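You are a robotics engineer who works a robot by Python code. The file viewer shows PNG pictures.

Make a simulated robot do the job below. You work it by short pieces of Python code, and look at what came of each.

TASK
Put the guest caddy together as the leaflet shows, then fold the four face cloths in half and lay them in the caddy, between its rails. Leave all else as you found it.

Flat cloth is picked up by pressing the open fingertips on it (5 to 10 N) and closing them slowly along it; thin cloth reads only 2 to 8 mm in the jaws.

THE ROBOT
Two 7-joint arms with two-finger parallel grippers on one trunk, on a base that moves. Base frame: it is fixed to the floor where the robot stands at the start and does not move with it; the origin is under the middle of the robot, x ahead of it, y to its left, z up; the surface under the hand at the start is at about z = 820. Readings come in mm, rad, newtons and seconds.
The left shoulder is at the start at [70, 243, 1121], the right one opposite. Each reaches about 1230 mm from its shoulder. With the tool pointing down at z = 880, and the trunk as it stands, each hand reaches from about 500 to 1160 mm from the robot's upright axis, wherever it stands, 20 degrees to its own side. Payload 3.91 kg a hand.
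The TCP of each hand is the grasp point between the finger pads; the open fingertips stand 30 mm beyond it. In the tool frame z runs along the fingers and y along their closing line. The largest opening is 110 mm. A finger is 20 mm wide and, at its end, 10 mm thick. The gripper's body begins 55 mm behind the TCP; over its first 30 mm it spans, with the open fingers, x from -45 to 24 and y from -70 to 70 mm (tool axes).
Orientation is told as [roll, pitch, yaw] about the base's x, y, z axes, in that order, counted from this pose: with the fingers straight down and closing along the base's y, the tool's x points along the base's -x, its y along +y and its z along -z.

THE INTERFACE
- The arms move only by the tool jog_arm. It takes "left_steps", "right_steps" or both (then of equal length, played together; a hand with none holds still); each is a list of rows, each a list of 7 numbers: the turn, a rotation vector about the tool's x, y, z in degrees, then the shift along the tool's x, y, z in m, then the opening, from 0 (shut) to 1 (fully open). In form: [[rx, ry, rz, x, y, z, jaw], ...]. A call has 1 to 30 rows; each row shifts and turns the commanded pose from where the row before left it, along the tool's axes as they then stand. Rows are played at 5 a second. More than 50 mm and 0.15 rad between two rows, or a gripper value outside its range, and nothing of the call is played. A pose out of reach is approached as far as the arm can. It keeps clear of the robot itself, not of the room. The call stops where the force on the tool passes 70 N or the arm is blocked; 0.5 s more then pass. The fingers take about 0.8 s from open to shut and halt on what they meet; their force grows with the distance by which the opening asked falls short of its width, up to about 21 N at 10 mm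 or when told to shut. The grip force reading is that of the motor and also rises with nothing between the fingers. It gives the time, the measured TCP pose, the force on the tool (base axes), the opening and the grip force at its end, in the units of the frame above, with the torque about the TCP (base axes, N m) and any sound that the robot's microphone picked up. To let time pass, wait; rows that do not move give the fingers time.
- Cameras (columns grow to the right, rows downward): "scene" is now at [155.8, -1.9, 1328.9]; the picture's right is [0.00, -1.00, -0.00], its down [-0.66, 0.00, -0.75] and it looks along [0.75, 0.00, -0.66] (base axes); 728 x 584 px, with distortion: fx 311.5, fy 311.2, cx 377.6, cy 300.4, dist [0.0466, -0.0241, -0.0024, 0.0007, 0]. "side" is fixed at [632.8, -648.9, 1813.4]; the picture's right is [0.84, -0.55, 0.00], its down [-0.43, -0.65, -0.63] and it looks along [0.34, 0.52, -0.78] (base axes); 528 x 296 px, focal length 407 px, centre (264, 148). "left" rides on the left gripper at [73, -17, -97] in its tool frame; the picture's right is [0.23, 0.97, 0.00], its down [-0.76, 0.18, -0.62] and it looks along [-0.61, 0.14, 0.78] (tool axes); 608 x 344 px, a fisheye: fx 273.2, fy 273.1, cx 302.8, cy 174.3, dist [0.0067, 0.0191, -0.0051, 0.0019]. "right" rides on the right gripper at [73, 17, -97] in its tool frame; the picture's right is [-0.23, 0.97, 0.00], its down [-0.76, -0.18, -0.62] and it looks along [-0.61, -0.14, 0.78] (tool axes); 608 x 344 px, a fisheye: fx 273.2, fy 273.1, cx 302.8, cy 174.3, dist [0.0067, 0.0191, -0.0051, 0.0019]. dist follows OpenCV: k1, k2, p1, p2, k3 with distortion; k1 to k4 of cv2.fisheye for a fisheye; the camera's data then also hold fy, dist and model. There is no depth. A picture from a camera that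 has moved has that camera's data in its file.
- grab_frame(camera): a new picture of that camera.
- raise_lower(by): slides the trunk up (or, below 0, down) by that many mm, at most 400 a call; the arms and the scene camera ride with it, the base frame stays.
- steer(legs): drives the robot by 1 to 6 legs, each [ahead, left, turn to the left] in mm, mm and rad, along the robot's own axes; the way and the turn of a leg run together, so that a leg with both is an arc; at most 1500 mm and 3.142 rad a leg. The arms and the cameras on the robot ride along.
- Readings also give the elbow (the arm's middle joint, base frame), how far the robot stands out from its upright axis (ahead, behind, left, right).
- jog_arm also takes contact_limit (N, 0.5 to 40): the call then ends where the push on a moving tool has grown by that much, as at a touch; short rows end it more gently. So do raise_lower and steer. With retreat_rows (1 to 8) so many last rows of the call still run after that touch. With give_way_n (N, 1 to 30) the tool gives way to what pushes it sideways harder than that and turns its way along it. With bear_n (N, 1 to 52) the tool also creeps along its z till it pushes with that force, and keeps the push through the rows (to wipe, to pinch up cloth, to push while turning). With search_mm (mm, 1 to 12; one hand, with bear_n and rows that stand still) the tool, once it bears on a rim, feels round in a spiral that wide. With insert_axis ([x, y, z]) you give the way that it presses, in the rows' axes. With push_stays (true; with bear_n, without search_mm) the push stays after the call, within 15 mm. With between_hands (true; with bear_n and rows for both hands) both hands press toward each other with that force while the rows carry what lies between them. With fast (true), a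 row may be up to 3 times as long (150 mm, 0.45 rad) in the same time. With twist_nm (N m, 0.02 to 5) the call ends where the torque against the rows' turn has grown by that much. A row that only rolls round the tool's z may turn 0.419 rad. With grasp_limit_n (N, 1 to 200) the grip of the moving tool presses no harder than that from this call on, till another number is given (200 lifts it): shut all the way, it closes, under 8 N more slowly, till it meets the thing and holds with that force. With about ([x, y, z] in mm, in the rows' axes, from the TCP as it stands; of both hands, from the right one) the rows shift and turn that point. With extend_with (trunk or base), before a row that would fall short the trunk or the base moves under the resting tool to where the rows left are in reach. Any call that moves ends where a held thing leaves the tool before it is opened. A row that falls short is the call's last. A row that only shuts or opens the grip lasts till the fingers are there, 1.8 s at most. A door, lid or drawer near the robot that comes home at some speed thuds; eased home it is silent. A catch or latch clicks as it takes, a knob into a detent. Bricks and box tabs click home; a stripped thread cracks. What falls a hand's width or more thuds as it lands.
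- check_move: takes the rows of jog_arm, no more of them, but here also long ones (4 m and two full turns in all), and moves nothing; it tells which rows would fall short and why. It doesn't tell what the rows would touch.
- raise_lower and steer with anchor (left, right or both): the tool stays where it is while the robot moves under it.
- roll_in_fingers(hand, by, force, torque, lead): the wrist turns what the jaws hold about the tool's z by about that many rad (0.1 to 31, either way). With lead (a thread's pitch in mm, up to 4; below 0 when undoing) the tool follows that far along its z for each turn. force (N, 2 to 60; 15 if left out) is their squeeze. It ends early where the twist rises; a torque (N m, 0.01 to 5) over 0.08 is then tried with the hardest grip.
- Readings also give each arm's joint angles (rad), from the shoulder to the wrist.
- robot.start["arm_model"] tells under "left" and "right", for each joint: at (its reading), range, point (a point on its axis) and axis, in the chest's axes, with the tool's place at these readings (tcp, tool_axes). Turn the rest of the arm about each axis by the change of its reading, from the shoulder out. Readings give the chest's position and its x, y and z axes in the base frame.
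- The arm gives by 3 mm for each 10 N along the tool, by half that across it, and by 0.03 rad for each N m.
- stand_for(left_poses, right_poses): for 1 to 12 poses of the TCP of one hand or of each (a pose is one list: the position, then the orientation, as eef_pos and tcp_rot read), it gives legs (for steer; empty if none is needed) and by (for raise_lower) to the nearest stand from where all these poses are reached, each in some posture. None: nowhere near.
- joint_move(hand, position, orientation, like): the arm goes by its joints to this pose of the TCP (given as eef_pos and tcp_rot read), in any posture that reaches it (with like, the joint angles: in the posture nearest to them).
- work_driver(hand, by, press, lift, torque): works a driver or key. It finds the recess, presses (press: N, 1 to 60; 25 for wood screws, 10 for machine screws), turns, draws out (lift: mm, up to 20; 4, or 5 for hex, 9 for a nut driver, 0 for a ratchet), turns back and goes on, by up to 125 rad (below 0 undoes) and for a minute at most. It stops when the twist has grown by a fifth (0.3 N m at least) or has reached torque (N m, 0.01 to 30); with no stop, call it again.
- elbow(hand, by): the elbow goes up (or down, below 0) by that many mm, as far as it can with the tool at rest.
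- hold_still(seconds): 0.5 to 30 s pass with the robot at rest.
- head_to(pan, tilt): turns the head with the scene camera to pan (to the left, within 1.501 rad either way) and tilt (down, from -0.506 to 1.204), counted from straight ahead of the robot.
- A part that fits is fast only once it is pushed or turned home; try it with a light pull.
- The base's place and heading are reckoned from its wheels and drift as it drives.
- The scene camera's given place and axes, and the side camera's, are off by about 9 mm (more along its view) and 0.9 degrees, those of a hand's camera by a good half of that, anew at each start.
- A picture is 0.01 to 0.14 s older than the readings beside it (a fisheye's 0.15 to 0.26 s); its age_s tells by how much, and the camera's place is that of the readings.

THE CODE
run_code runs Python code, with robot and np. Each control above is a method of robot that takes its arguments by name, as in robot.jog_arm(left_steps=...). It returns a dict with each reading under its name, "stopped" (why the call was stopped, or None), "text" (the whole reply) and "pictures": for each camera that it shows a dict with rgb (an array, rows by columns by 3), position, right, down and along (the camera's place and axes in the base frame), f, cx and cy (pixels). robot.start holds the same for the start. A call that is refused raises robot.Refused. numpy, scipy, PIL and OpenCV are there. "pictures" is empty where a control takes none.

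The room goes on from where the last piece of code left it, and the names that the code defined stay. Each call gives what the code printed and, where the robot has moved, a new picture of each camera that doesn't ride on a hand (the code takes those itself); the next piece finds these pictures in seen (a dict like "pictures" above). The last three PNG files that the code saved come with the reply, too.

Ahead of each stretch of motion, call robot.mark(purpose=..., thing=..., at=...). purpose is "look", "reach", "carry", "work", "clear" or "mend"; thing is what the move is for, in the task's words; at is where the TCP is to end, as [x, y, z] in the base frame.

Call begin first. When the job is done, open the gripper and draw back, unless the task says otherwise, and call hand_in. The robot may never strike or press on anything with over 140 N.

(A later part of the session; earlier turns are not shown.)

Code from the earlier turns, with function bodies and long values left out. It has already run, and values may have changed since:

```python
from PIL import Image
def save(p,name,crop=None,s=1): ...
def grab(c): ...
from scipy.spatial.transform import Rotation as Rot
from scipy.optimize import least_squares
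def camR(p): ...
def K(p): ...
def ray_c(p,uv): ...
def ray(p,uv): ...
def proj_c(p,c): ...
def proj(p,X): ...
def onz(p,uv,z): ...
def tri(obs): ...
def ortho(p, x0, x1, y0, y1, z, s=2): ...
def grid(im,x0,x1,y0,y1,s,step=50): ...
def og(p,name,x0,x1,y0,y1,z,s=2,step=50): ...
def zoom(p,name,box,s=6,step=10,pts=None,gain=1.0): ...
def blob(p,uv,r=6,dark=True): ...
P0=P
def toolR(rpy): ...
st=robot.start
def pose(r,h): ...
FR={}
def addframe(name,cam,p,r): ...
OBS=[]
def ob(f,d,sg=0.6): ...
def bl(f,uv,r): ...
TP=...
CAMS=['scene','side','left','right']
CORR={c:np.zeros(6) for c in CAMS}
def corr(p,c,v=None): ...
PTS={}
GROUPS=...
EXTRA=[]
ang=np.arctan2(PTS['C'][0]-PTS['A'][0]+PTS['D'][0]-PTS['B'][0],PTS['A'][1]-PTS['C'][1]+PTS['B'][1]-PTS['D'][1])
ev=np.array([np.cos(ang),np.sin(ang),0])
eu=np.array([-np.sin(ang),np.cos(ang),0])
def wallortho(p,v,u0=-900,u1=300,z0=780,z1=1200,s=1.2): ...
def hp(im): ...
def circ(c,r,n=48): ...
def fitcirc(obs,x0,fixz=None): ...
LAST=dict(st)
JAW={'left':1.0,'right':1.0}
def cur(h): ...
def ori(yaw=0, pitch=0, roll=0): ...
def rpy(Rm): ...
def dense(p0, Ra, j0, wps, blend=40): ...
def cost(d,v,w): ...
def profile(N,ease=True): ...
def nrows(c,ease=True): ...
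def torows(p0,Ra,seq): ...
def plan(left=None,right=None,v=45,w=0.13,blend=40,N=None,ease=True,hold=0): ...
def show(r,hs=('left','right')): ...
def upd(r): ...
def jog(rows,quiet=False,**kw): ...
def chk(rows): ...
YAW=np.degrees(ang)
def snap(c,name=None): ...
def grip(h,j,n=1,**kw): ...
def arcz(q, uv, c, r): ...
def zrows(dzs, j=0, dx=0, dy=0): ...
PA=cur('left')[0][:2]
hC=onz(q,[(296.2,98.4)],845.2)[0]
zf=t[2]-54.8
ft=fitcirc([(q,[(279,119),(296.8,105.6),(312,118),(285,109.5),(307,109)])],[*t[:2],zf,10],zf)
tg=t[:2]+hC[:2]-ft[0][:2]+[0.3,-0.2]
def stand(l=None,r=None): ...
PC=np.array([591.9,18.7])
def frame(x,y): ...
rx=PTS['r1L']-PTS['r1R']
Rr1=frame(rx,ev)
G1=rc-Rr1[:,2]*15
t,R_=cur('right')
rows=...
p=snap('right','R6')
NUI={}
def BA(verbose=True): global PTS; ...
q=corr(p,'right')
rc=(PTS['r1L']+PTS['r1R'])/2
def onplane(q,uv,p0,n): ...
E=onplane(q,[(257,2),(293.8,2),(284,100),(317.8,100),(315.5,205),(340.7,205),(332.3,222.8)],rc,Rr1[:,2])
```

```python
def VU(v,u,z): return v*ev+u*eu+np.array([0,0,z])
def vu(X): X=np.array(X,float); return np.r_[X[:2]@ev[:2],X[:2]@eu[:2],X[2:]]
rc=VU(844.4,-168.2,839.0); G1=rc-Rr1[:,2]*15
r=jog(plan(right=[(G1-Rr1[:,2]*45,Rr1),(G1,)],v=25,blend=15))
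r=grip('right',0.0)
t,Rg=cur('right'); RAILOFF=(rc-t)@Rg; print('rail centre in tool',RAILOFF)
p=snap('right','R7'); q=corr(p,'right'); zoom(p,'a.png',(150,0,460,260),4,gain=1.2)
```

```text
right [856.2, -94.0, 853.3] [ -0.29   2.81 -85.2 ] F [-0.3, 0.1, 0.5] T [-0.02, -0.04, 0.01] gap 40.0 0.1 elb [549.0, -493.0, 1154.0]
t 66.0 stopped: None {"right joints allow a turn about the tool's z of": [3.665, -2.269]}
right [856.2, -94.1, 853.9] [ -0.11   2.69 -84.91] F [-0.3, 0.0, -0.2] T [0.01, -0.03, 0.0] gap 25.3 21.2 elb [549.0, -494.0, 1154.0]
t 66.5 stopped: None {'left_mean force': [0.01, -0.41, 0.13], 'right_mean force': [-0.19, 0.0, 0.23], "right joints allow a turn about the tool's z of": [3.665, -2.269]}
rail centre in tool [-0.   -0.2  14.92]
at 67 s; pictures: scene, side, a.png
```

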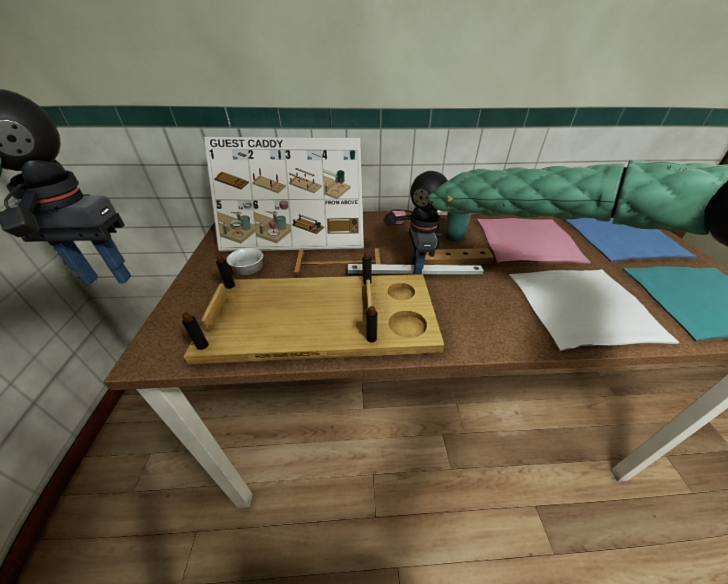

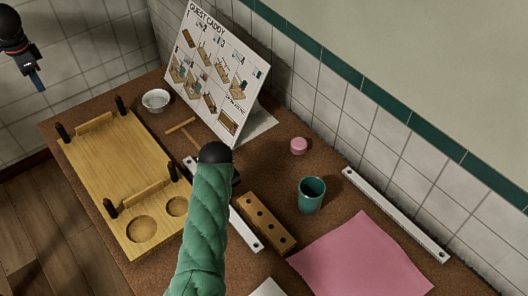

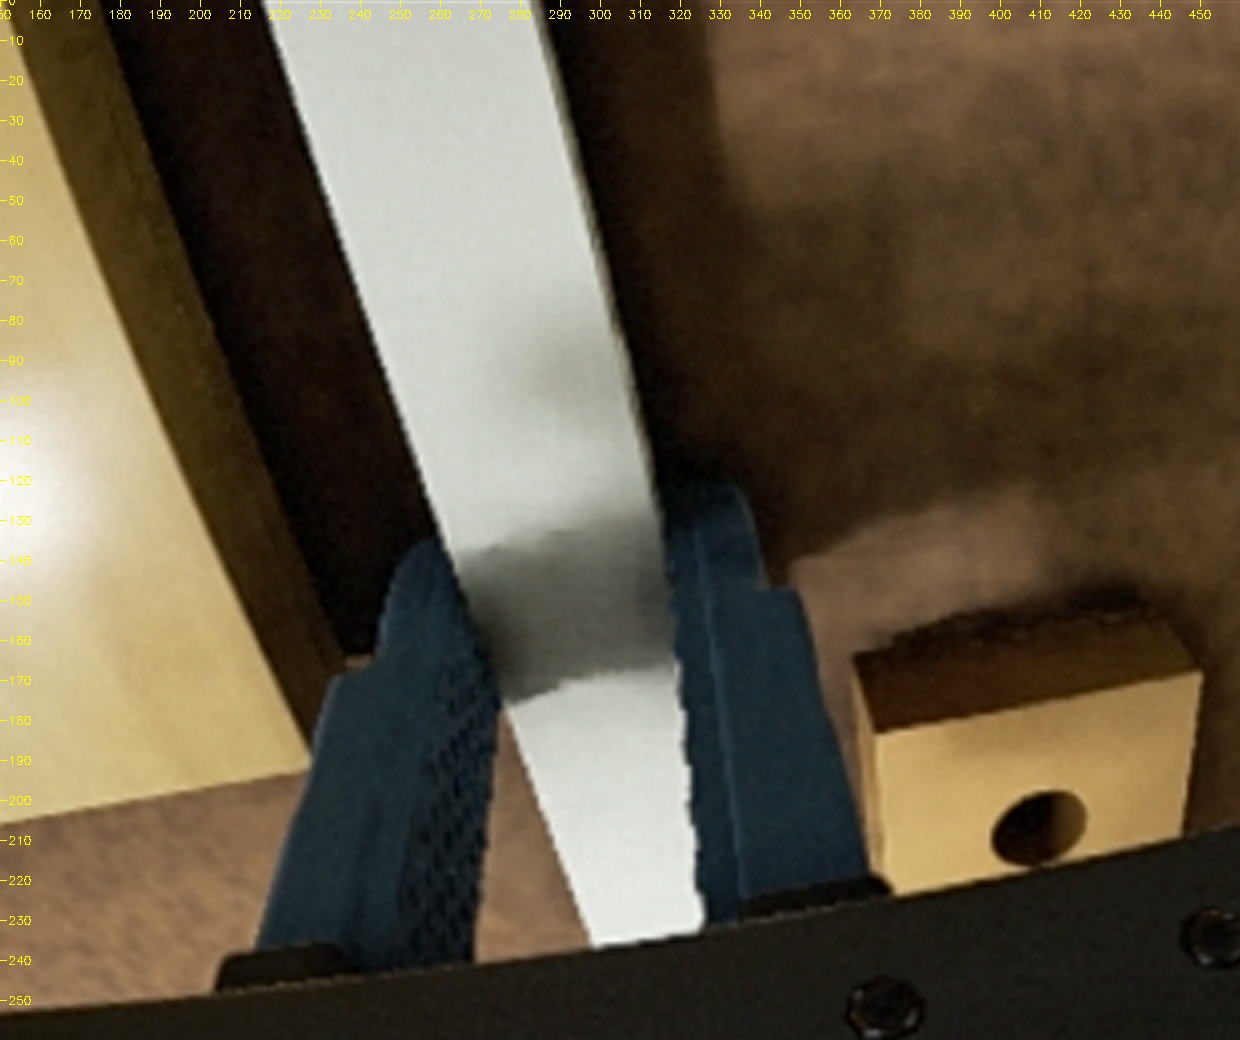

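```python
mid=(PA+PC)/2; print(mid,np.degrees(np.arctan2(PC[0]-PA[0],PA[1]-PC[1])),np.linalg.norm(PA-PC))
RL=ori(YAW-90)
robot.mark(purpose='carry',thing='rail',at=[*mid,940])
t,Rg=cur('right')
r=jog(plan(right=[((t[0],t[1],t[2]+30),),((t[0],t[1],1000),RL),((*mid,995),),((*mid,964),)],blend=[10,35,25],v=40))
pl=snap('left','L7'); ql=corr(pl,'left'); s=snap('scene','S2'); qs=corr(s,'scene'); sd=snap('side','D2'); qd=corr(sd,'side')
t,Rg=cur('right'); Hs=[t+Rg@np.array([x,0,15]) for x in(164.7,-164.7)]; print(Hs)
zoom(pl,'a.png',(0,0,304,170),5,gain=1.2,pts=proj(ql,Hs))
a=zoom(s,None,(160,285,240,360),8,gain=1.3,pts=proj(qs,Hs)); b=zoom(s,None,(330,275,410,350),8,gain=1.3,pts=proj(qs,Hs))
Image.fromarray(np.hstack([a,b])).save('b.png')
zoom(sd,'c.png',(35,100,145,230),8,gain=1.3,pts=proj(qd,Hs))
```

```text
[577.35 182.75] 5.068442019340659 329.3879475633558
right [576.8, 182.6, 963.5] [ -0.23   0.11 -85.03] F [0.1, 0.0, -0.8] T [0.0, 0.03, 0.01] gap 25.3 20.8 elb [590.0, -314.0, 1254.0]
t 70.2 stopped: None {"right joints allow a turn about the tool's z of": [3.491, -2.967]}
[array([562.46, 346.7 , 948.83]), array([591.02,  18.55, 948.17])]
at 70 s; pictures: scene, side, a.png, b.png, c.png
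```

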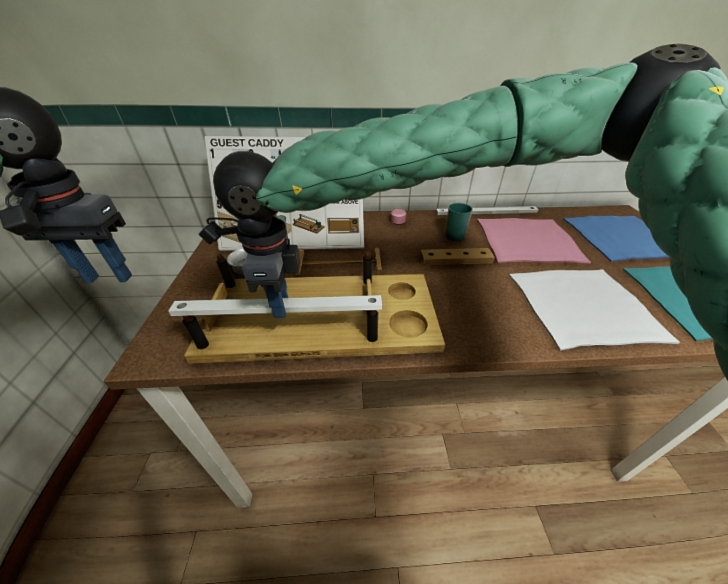

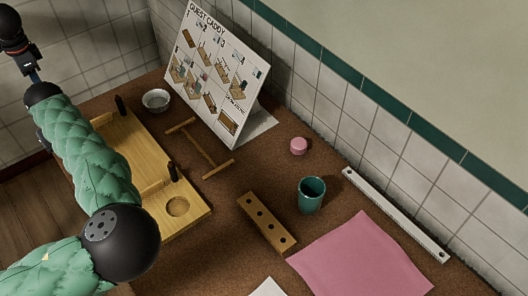

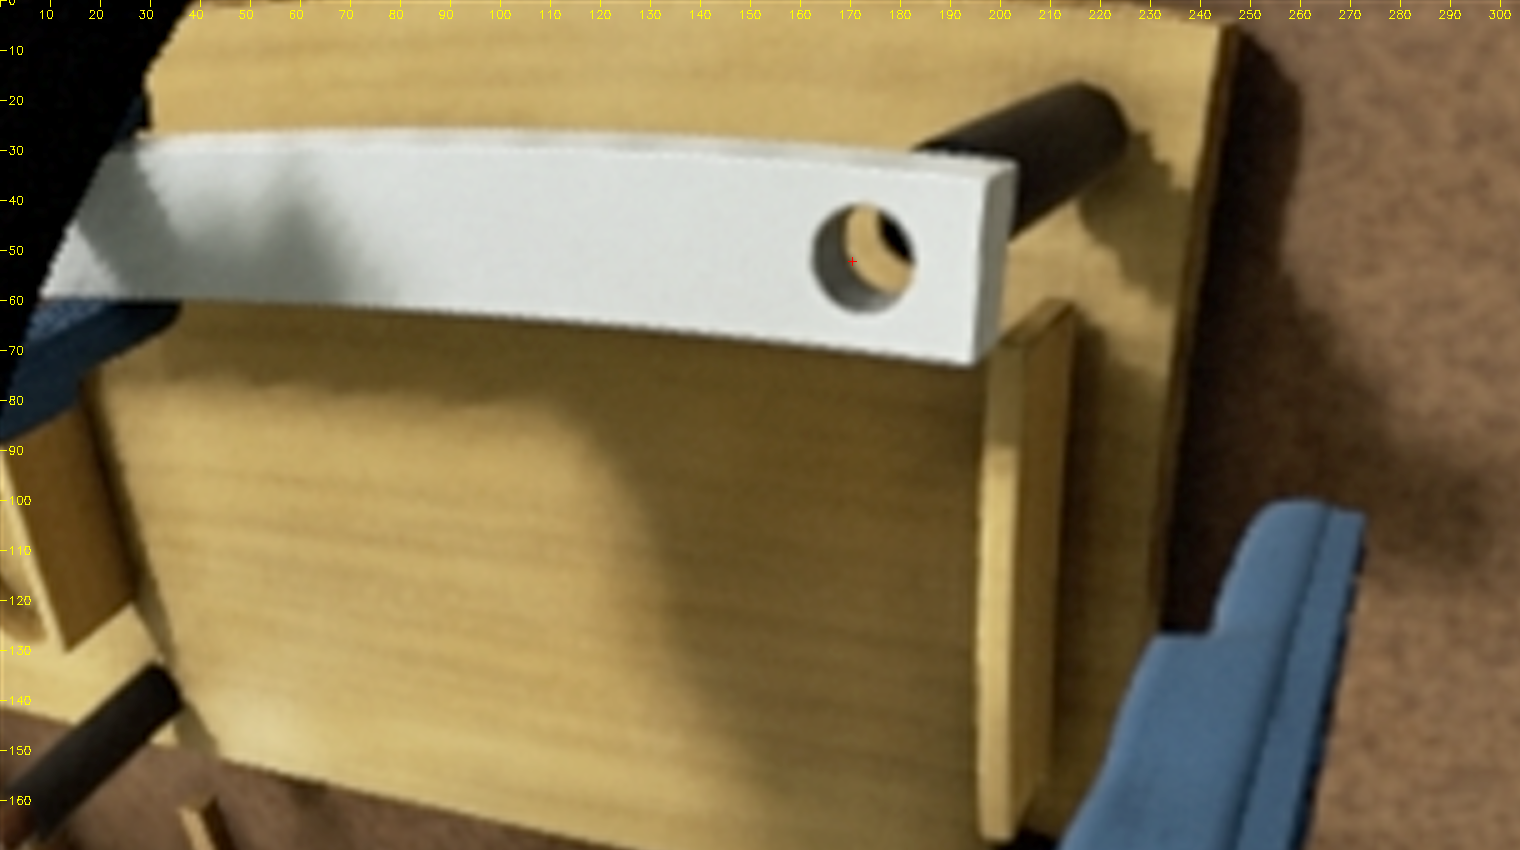

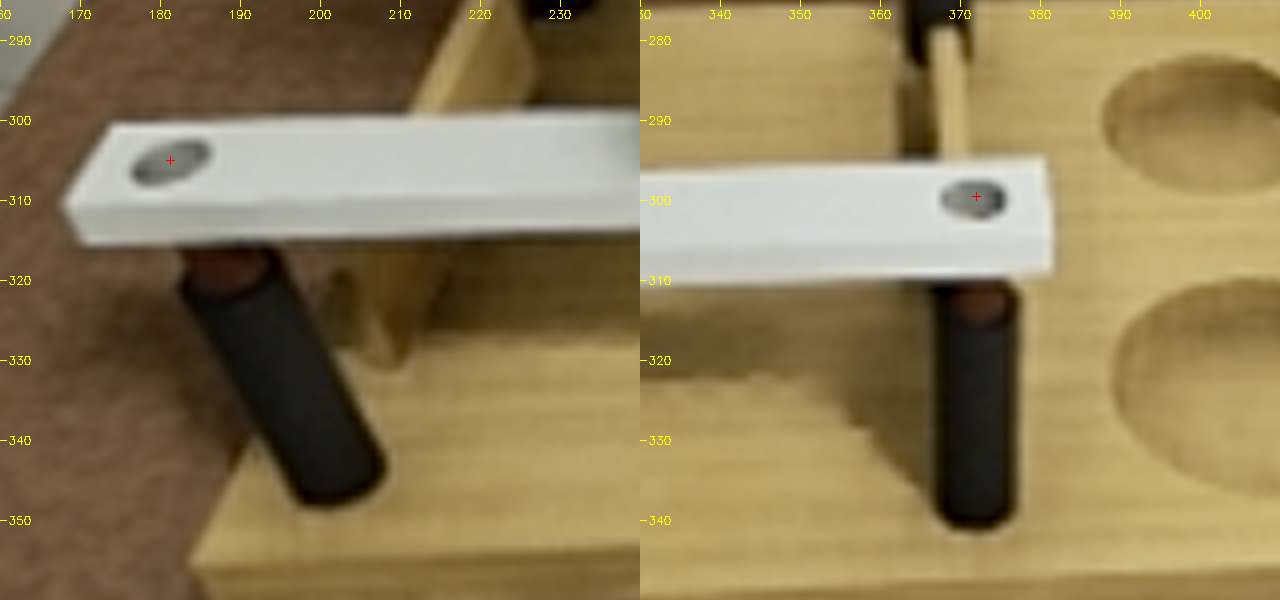

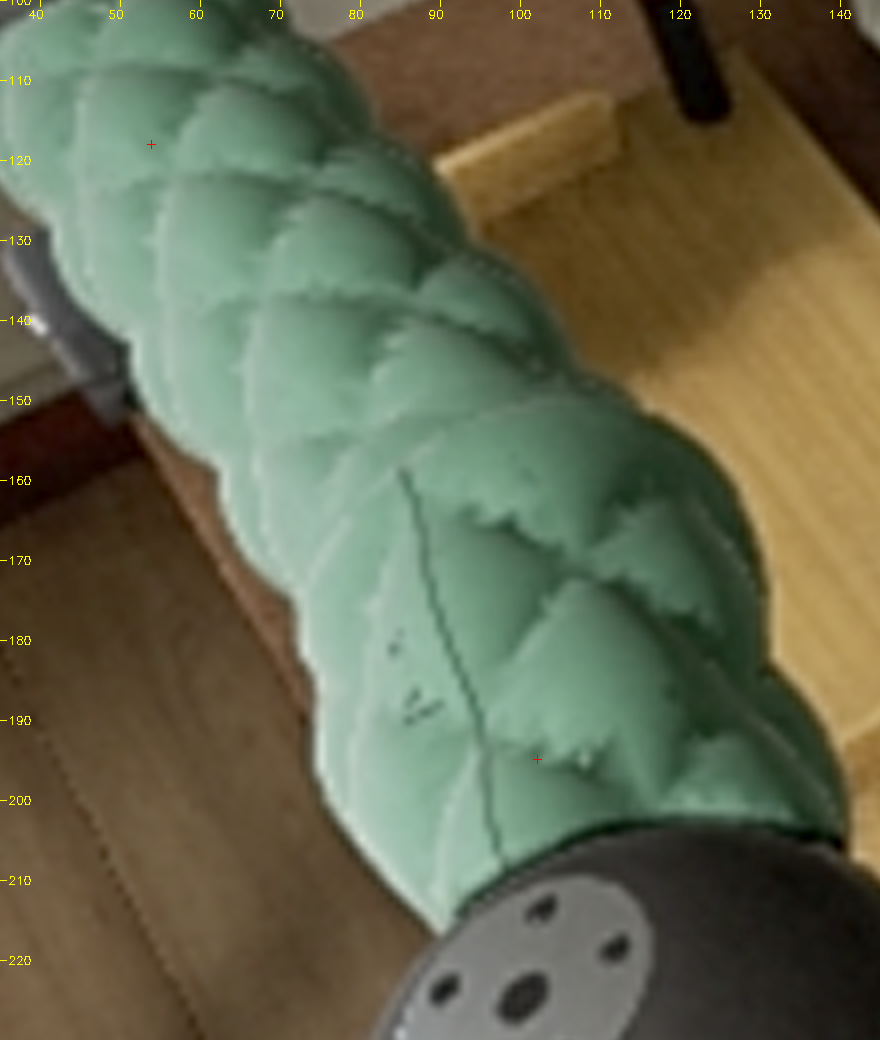

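```python
hl=tri([(ql,(172.7,51.5)),(qs,(181.5,305.3))]); print('rail hole L',hl)
print('post A foot (left cam)',fitcirc([(ql,[(215.5,16.3),(225.7,25.5),(222,19)])],[*PA,845,10.6],845), 'scene',fitcirc([(qs,[(201,348.5),(208.2,343.5),(195.7,346.3)])],[*PA,845,10.6],845))
print('rail hole R',onz(qs,[(371.8,300)],948.2),'post C shoulder',onz(qs,[(372.2,313.3)],913),'foot',onz(qs,[(371.9,338)],845))
r=jog(plan(right=[((t[0]+0.2,t[1]-0.3,936),RL)],v=8),contact_limit=8)
s=snap('scene'); a=zoom(s,None,(160,285,240,360),8,gain=1.3); b=zoom(s,None,(330,275,410,350),8,gain=1.3)
Image.fromarray(np.hstack([a,b])).save('b.png')
pl=snap('left'); zoom(pl,'a.png',(100,0,304,120),5,gain=1.2)
```

```text
rail hole L (array([562.71, 347.29, 947.2 ]), [array([-0.5,  0.6]), array([-0.2,  0.3])])
post A foot (left cam) (array([563.16, 346.33, 845.  ,  11.69]), np.float64(2.1520563109334034e-11)) scene (array([563.73, 348.16, 845.  ,  11.11]), np.float64(5.433875571725366e-12))
rail hole R [[589.56  18.91 948.2 ]] post C shoulder [[591.74  18.05 913.  ]] foot [[590.6   18.22 845.  ]]
right [577.0, 182.9, 942.2] [  0.29   0.   -85.03] F [-0.1, 0.0, -0.6] T [-0.02, -0.02, 0.01] gap 25.3 21.3 elb [593.0, -311.0, 1243.0]
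t 72.1 stopped: stopped in row 6 (right hand): the force on the tool changed by as much as was asked; the commanded pose now lies on the row's line, as far along as the tool got {"right joints allow a turn about the tool's z of": [3.491, -2.967], 'stopped in row 6 (right hand)': "the force on the tool changed by as much as was asked; the commanded pose now lies on the row's line, as far along as the tool got"}
at 72 s; pictures: scene, side, b.png, a.png
```

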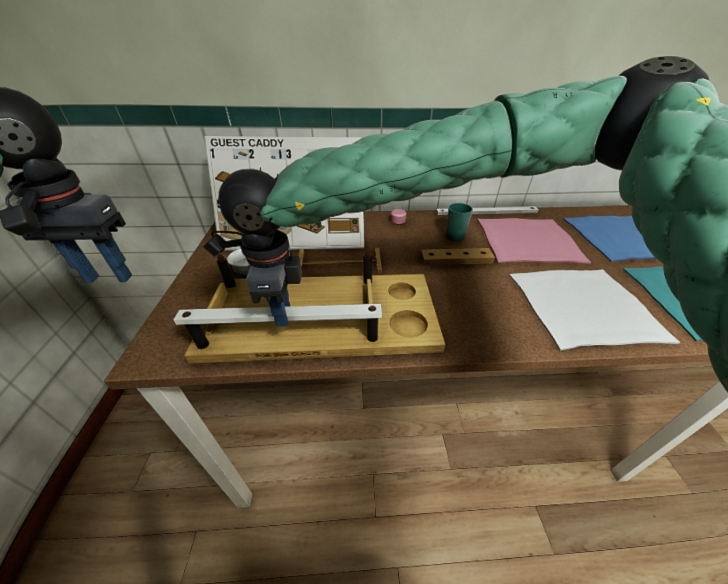

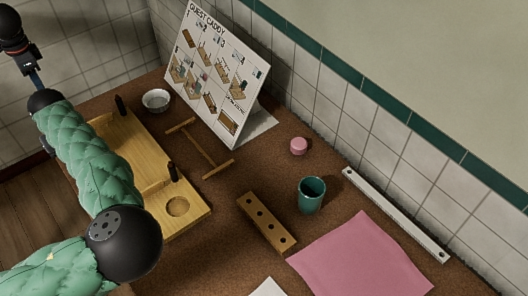

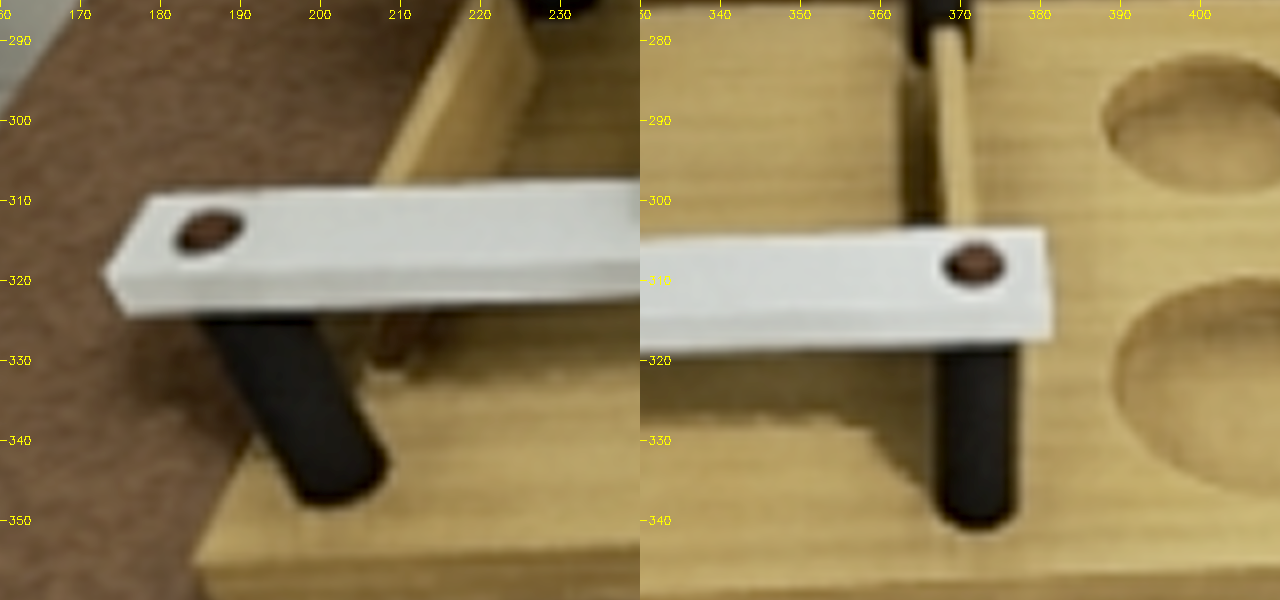

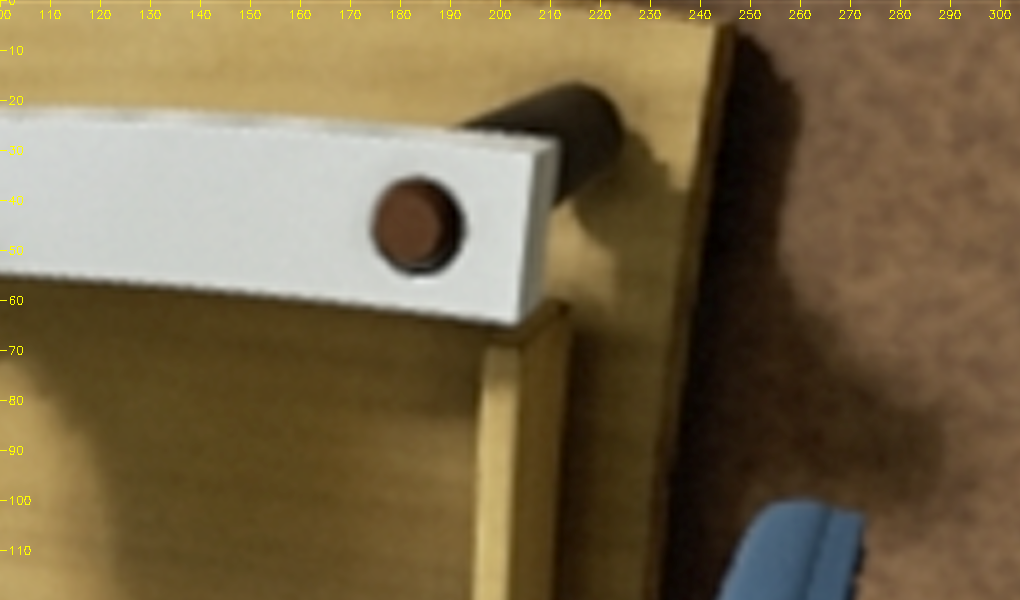

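```python
robot.mark(purpose='work',thing='rail',at=[577,182.9,941])
r=jog({'right_steps':zrows([3,3,3,0,0])}); print([l for l in r['text'].split('\n') if 'sound' in l.lower() or 'click' in l.lower()])
pl=snap('left'); zoom(pl,'a.png',(100,0,304,120),5,gain=1.2)
```

```text
right [577.0, 182.9, 939.7] [  0.29   0.   -85.08] F [-0.9, -1.4, 16.4] T [-0.02, 0.05, -0.06] gap 25.4 21.0 elb [594.0, -311.0, 1240.0]
t 73.1 stopped: None {'left_mean force': [0.01, -0.38, 0.0], 'right_mean force': [-0.6, -0.9, 16.53], "right joints allow a turn about the tool's z of": [3.491, -2.967]}
[]
at 73 s; pictures: scene, side, a.png
```

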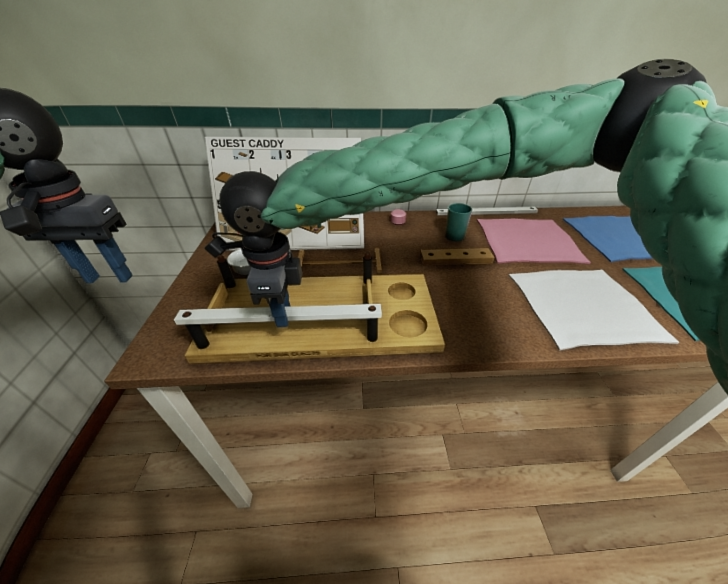

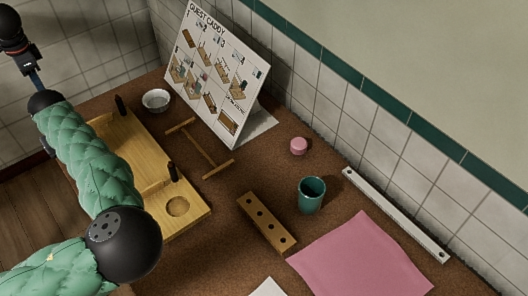

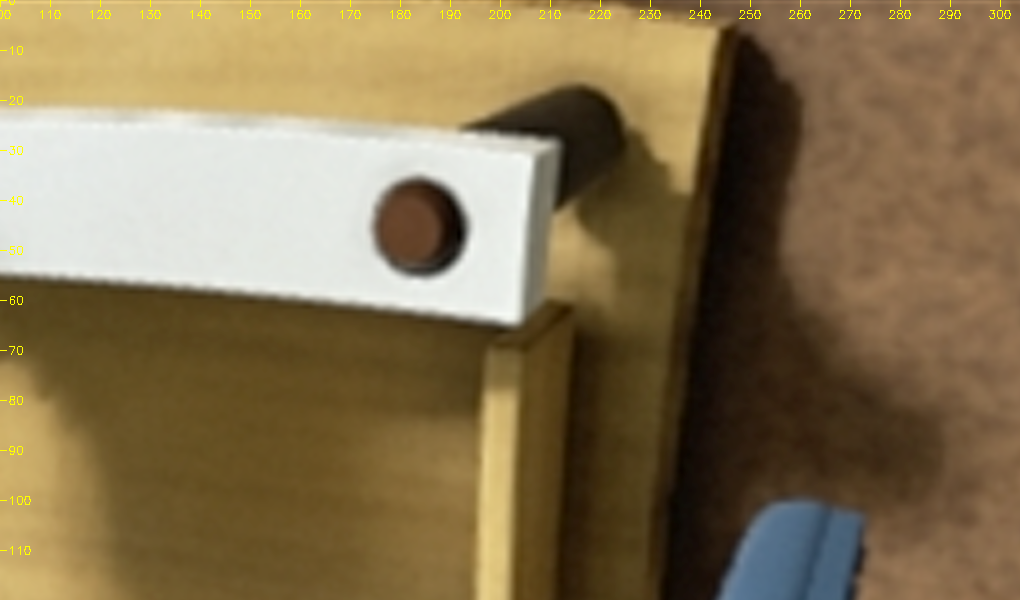

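```python
qr=corr(P0['right'],'right')
og(qr,'a.png',-300,1600,-2600,-200,0,0.5,200)
s=snap('scene'); zoom(s,'b.png',(520,0,728,300),4,step=20,gain=1.3)
def rel(stand_,X,Rm):
    bx,by,hd=stand_; Rz=Rot.from_euler('z',-hd).as_matrix()
    return Rz@(np.array(X)-[bx,by,0])+[-3.4,-0.8,0],Rz@Rm
def teststand(S,L=None,R=None,dz=0):
    f=lambda lst:[ (rel(S,a,b)[0]-[0,0,dz],rel(S,a,b)[1]) for a,b in lst] if lst else None
    return stand(f(L),f(R))
S=(*VU(180,-370,0)[:2],ang); print(S)
RT=ori(YAW-90,0,10); LL=ori(YAW+90); Dn=ori(YAW)
for dz in (0,100):
  print('dz',dz)
  for nm,L,R in [('rail2',None,[(VU(1198,-482,851),RT),(VU(779,131,942),RL)]),('tumbler',None,[(VU(1039,-323,900),Dn),(VU(740,-113,920),Dn)]),
    ('dish',[(VU(896,290,860),Dn),(VU(630,-113,870),Dn),(VU(1146,-153,860),Dn)],None),
    ('white',[(VU(692,-437,850),LL)],[(VU(695,-657,850),RL)]),('green',[(VU(698,-747,850),LL)],[(VU(686,-966,850),RL)]),
    ('pink',[(VU(1010,-437,850),LL)],[(VU(992,-656,850),RL)]),('blue',[(VU(997,-752,850),LL)],[(VU(983,-972,850),RL)]),
    ('caddy',[(VU(615,241,1010),LL),(VU(750,241,880),LL)],[(VU(615,21,1010),RL),(VU(750,21,880),RL)])]:
    print(nm,end=' '); x=teststand(S,L,R,dz)
```

```text
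(np.float64(211.7844498614769), np.float64(-352.77095514918966), np.float64(0.08789502218784843))
dz 0
rail2 legs: [[75.0, 0.0, 0.0], [0.0, 0.0, 0.262]]
by: 0.0
tumbler legs: []
by: 0.0
dish legs: [[75.0, 0.0, 0.0]]
by: 200.0
white legs: []
by: 100.0
green legs: []
by: 100.0
pink legs: []
by: 0.0
blue legs: [[75.0, -75.0, 0.0], [0.0, 0.0, -0.262]]
by: 0.0
caddy legs: [[0.0, 75.0, 0.0]]
by: 0.0
dz 100
rail2 legs: [[150.0, 75.0, 0.0]]
by: 0.0
tumbler legs: []
by: 0.0
dish legs: [[75.0, 0.0, 0.0]]
by: 100.0
white legs: []
by: 0.0
green legs: []
by: 0.0
pink legs: []
by: 0.0
blue legs: [[150.0, -75.0, 0.0]]
by: 0.0
caddy legs: [[0.0, 75.0, 0.0]]
by: 0.0
at 73 s; pictures: scene, side, a.png, b.png
```

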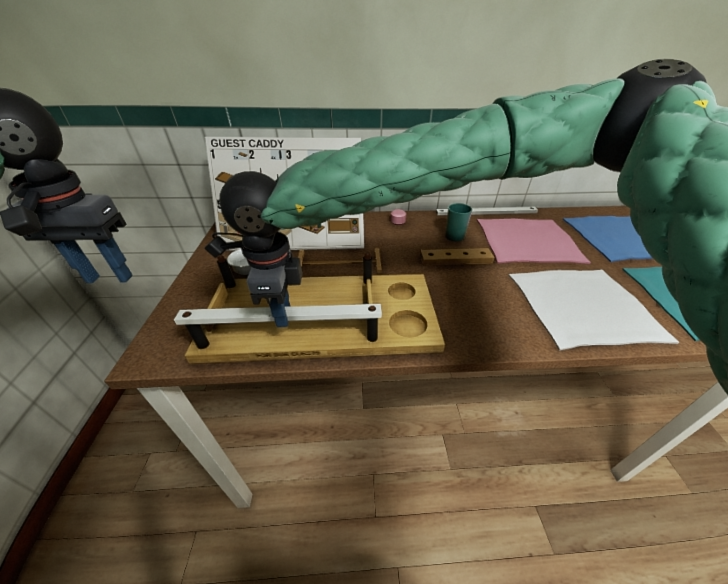

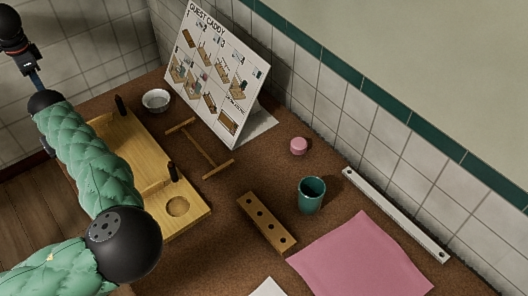

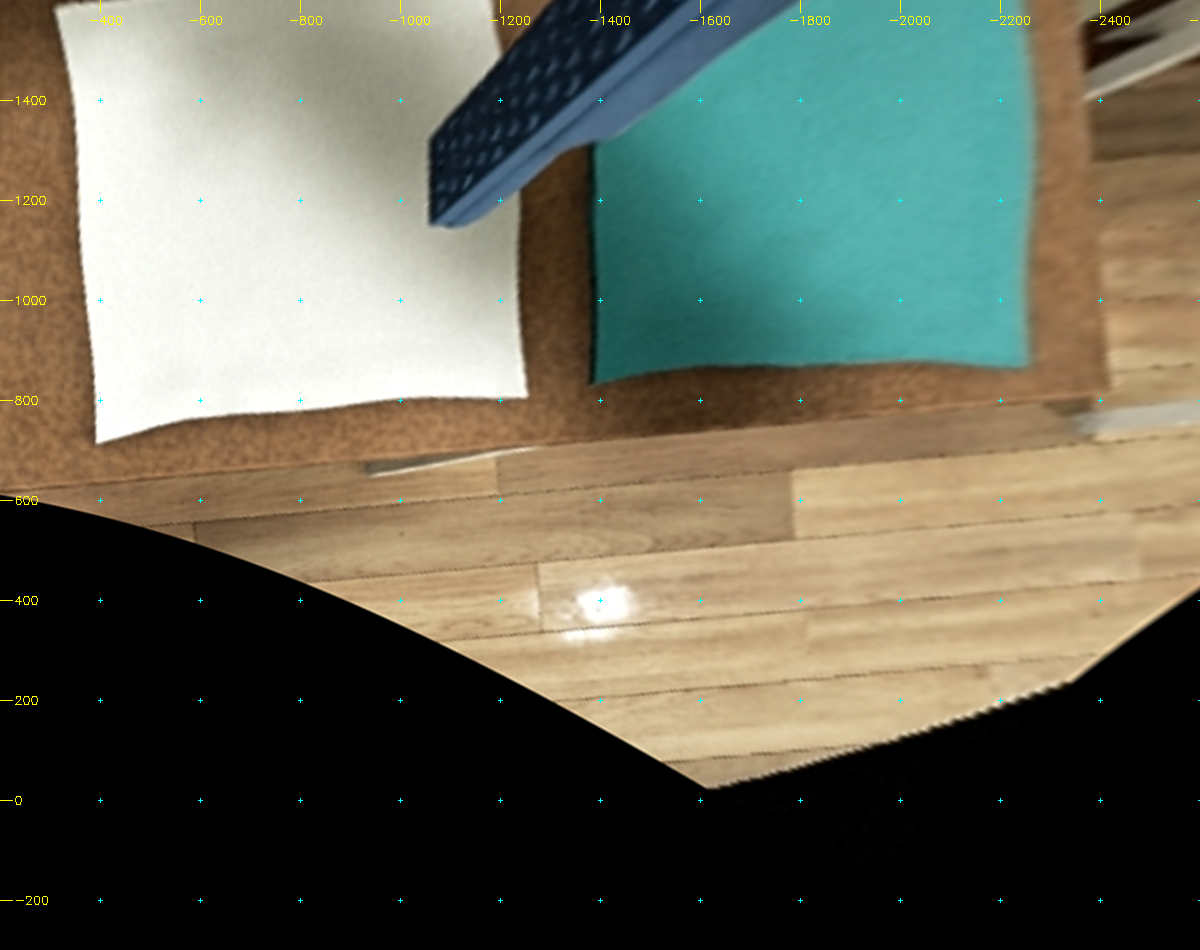

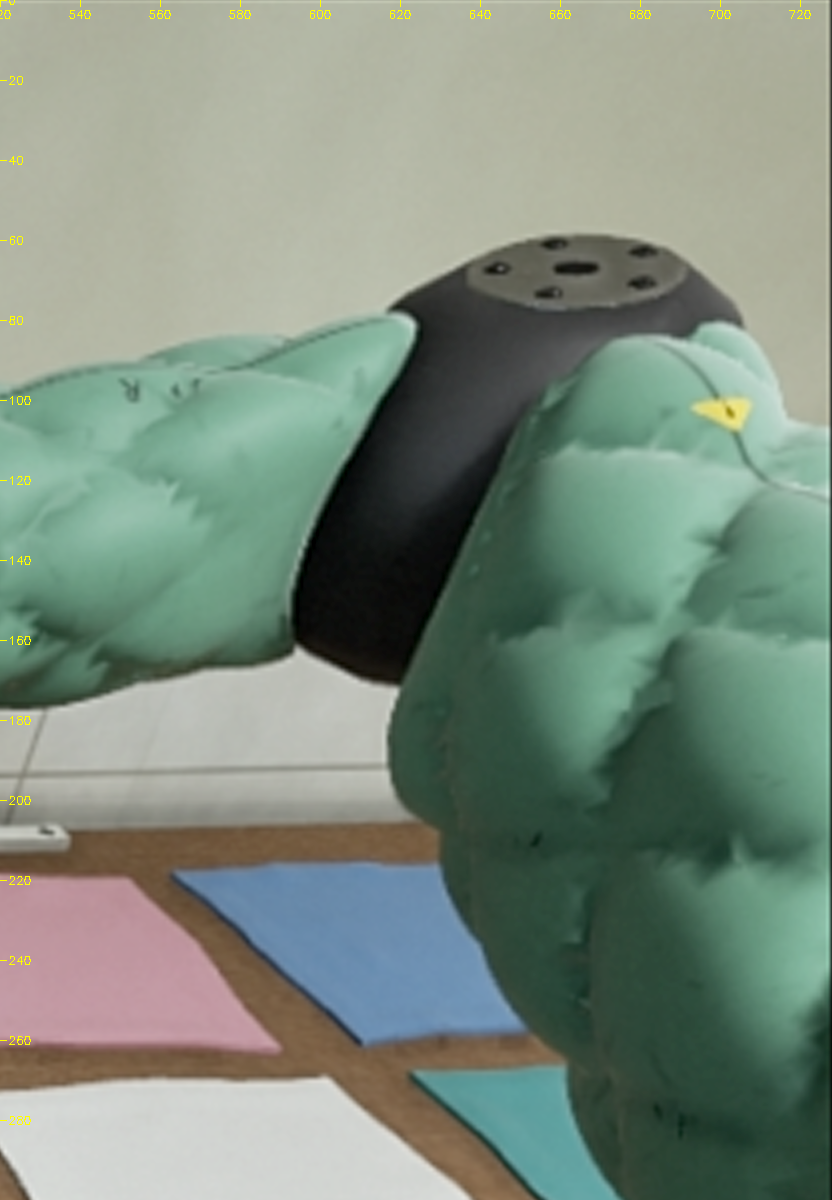

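```python
p=snap('right'); q=corr(p,'right')
zoom(p,'a.png',(0,0,608,344),2.5,step=20,gain=1.3,pts=proj(q,[(x,y,z) for x in(0,150,300) for y in (0,) for z in (0,300,820)]))
AM=st['arm_model']
def fk(h,qj):
    m=AM[h]; Rm=np.eye(3); t=np.zeros(3); pts=[]
    for a,pt,ax,qq in zip(m['at'],m['point'],m['axis'],qj):
        pt=np.array(pt); ax=np.array(ax)/np.linalg.norm(ax); pts.append(Rm@pt+t)
        Ri=Rot.from_rotvec(ax*(qq-a)).as_matrix(); t=t+Rm@(pt-Ri@pt); Rm=Rm@Ri
    return Rm@np.array(m['tcp'])+t, Rm@np.array(m['tool_axes']).T, pts
for h in('left','right'):
    t_,R_,pts=fk(h,LAST[h+'_joint angles']); Cx=np.array(LAST['chest axes']).T
    print(h,Cx@t_+LAST['chest position'],LAST[h+'_eef_pos'],np.linalg.norm(pts[3]-pts[1]),np.linalg.norm(pts[5]-pts[3]),np.linalg.norm(t_-pts[5]),LAST[h+'_joint angles'])
```

```text
left [ 555.92  445.71 1034.28] [564.9, 444.5, 1029.7] 542.0639598378924 500.51218810100045 190.02539436893403 [1.761, 1.41, -1.541, 2.208, -1.424, 1.726, -2.244]
right [568.44 183.98 944.6 ] [577.0, 182.9, 939.7] 542.0249392880878 500.6109249206689 190.02085484593206 [1.813, 0.194, -1.772, 1.936, -1.412, 1.342, 0.045]
at 73 s; pictures: a.png
```

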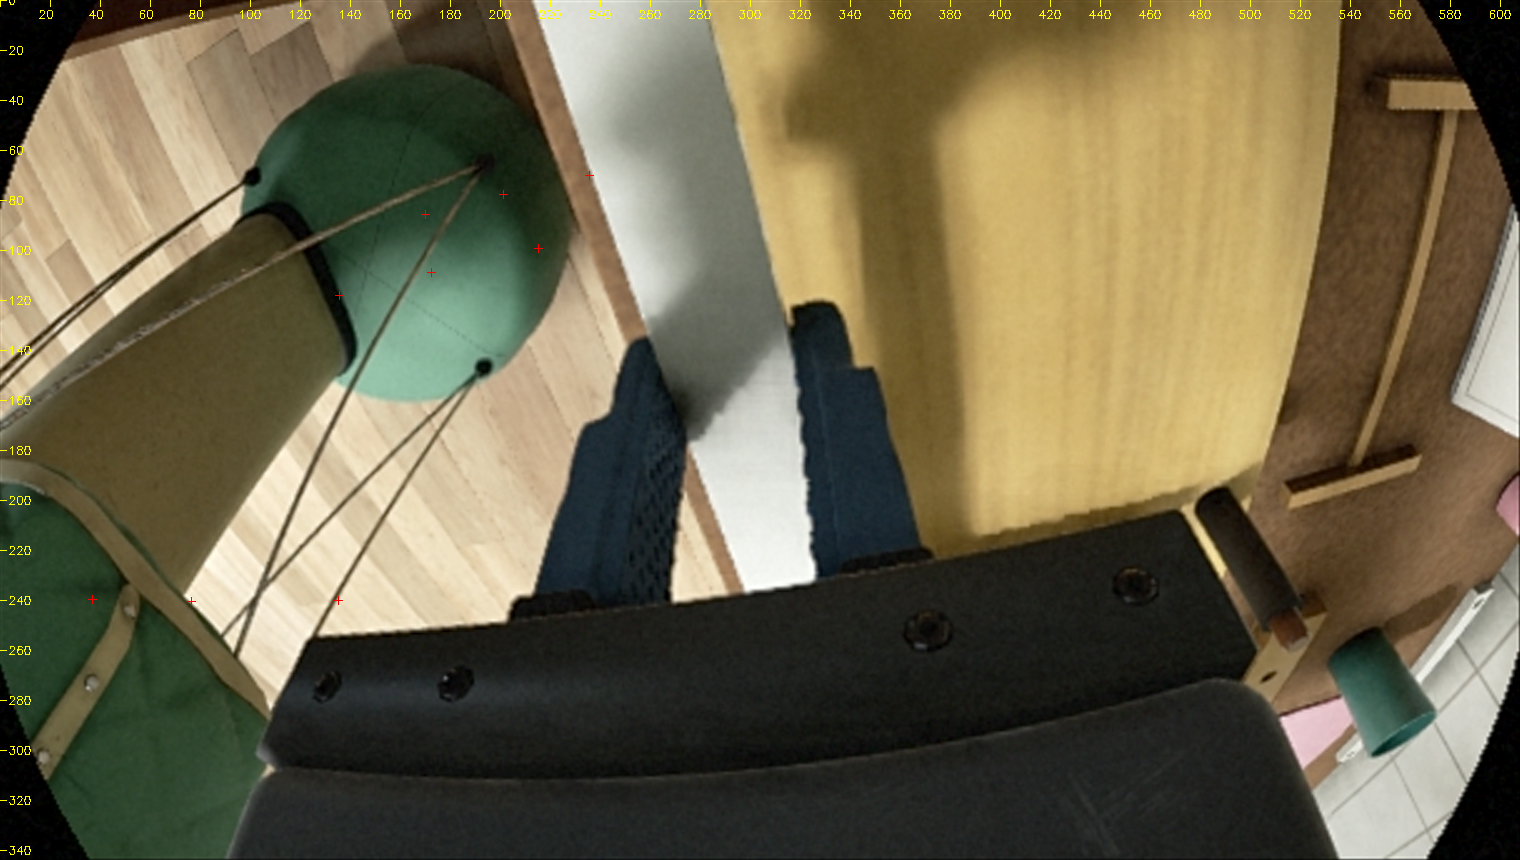

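```python
def longrows(h,wps,S=None,dz=0):
    seq=[]
    for a,b in wps:
        if S is not None: a,b=rel(S,a,b)
        seq.append((np.array(a,float)-[0,0,dz],b,JAW[h]))
    return torows(*cur(h),seq)
def test(L,R,S,dz=0,pre=None):
    kw={'left_steps':longrows('left',L,S,dz),'right_steps':longrows('right',R,S,dz)}
    return robot.check_move(**kw)['text'][:420]
def mk(v,u,hd=0): return (*VU(v,u,0)[:2],ang+np.radians(hd))
S=mk(195,-250)
pkL=(VU(800,350,1050),Dn); pkR=(VU(850,-550,1050),RL); upR=(VU(780,-100,1050),RL)
print('rail2',test([pkL]*4,[upR,(VU(1198,-482,851),RT),(VU(1100,-400,1000),RL),(VU(779,131,942),RL)],S))
for dz in(0,100): print('dish',dz,test([pkL,(VU(896,290,860),Dn),(VU(800,100,1000),Dn),(VU(630,-113,950),Dn),(VU(630,-113,870),Dn)],[upR]+[pkR]*4,S,dz))
print('soap',test([pkL]*5,[upR,(VU(1146,-153,855),Dn),(VU(900,-153,1000),Dn),(VU(630,-113,950),Dn),(VU(630,-113,870),Dn)],S))
def pair(v,uc,z,half=110,Rl=None,Rr=None): return (VU(v,uc+half,z),LL if Rl is None else Rl),(VU(v,uc-half,z),RL if Rr is None else Rr)
def testpair(seq,S,dz=0,**k):
    ps=[pair(*s,**k) for s in seq]
    return test([(pkL[0],LL)]+[a for a,b in ps],[(VU(780,-200,1050),RL)]+[b for a,b in ps],S,dz)
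for half in(110,125): print('white',half,testpair([(693,-547,1000),(693,-547,850)],S,half=half))
print('caddy',testpair([(620,131,1060),(620,131,1000),(750,131,880)],S))
```

```text
rail2 every row is in reach
dish 0 left hand would fall short: row 4, 5 (row 4: joint 4 at its end (1 is at the shoulder); short by 40.0 mm and 0.0 rad; the last pose is in reach with the trunk moved by 100.0 mm; with extend_with the robot looks for a place from which the rows are in reach)
dish 100 left hand would fall short: row 4 (row 4: joint 4 at its end (1 is at the shoulder); short by 24.0 mm and 0.0 rad; another posture of the arm reaches the last pose; with extend_with the robot looks for a place from which the rows are in reach)
soap every row is in reach
white 110 every row is in reach
white 125 every row is in reach
caddy every row is in reach
at 73 s; pictures: scene, side
```

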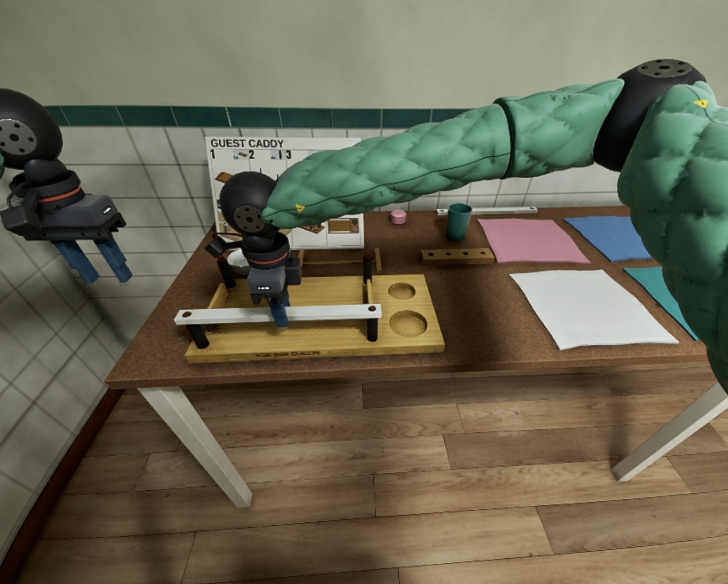

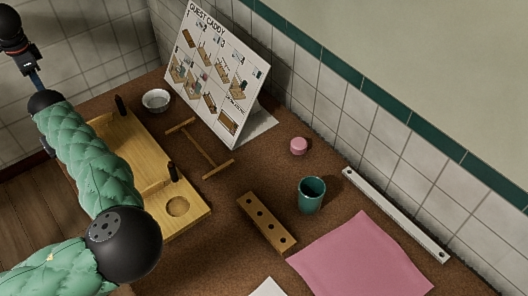

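```python
def short(s): return 'OK' if s.startswith('every') else s[:130]
def alltests(S,dz=0,which=None):
    T={'rail2':lambda:test([pkL]*4,[upR,(VU(1198,-482,851),RT),(VU(1100,-400,1000),RL),(VU(779,131,942),RL)],S,dz),
     'dish':lambda:test([pkL,(VU(896,290,860),Dn),(VU(800,100,1000),Dn),(VU(630,-113,950),Dn),(VU(630,-113,870),Dn)],[upR]+[pkR]*4,S,dz),
     'soap':lambda:test([pkL]*5,[upR,(VU(1146,-153,855),Dn),(VU(900,-153,1000),Dn),(VU(630,-113,950),Dn),(VU(630,-113,870),Dn)],S,dz),
     'white':lambda:testpair([(693,-547,1000),(693,-547,850),(693,-547,1050)],S,dz),
     'pink':lambda:testpair([(1000,-547,1000),(1000,-547,850),(1000,-547,1050)],S,dz),
     'green':lambda:testpair([(693,-547,1000),(693,-857,1000),(693,-857,850),(693,-857,1050)],S,dz),
     'blue':lambda:testpair([(990,-547,1000),(990,-862,1000),(990,-862,850),(990,-862,1050)],S,dz),
     'caddy':lambda:testpair([(620,131,1090),(600,131,1000),(750,131,880)],S,dz)}
    for k in which or T: print('  ',k,short(T[k]()))
for v,u in[(150,-290),(180,-370),(200,-400)]:
    print(v,u); alltests(mk(v,u))
```

```text
150 -290
   rail2 OK
   dish OK
   soap OK
   white OK
   pink OK
   green OK
   blue left hand would fall short: row 3, 4, 5 (row 3: joint 2 at its end (1 is at the shoulder); short by 52.0 mm and 0.0 rad; no clear 
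   caddy OK
180 -370
   rail2 OK
   dish left hand would fall short: row 4, 5 (row 4: joint 4 at its end (1 is at the shoulder); short by 27.0 mm and 0.0 rad; the last pos
   soap OK
   white OK
   pink OK
   green OK
   blue OK
   caddy OK
200 -400
   rail2 right hand would fall short: row 4 (row 4: the arm would meet the robot's body; short by 40.0 mm and 0.0 rad; no clear posture rea
   dish left hand would fall short: row 4, 5 (row 4: joint 4 at its end (1 is at the shoulder); short by 48.0 mm and 0.0 rad; the last pos
   soap OK
   white OK
   pink OK
   green OK
   blue OK
   caddy OK
at 73 s; pictures: scene, side
```

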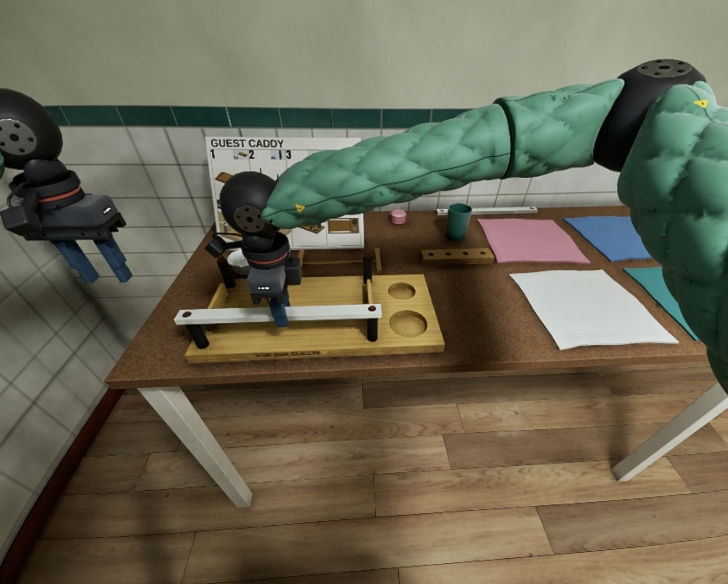

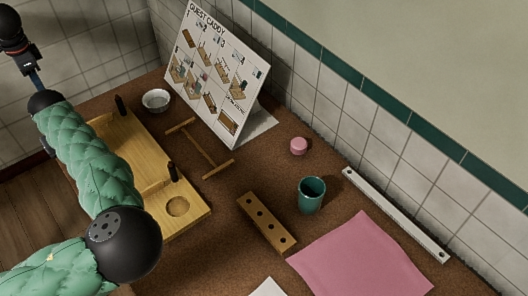

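```python
for v,u in[(148,-370),(150,-385),(150,-355)]:
    print(v,u); alltests(mk(v,u))
```

```text
148 -370
   rail2 OK
   dish OK
   soap OK
   white OK
   pink OK
   green OK
   blue OK
   caddy OK
150 -385
   rail2 right hand would fall short: row 4 (row 4: the arm would meet the robot's body; short by 24.0 mm and 0.0 rad; no clear posture rea
   dish OK
   soap OK
   white OK
   pink OK
   green OK
   blue OK
   caddy OK
150 -355
   rail2 OK
   dish OK
   soap OK
   white OK
   pink OK
   green OK
   blue OK
   caddy OK
at 73 s; pictures: scene, side
```

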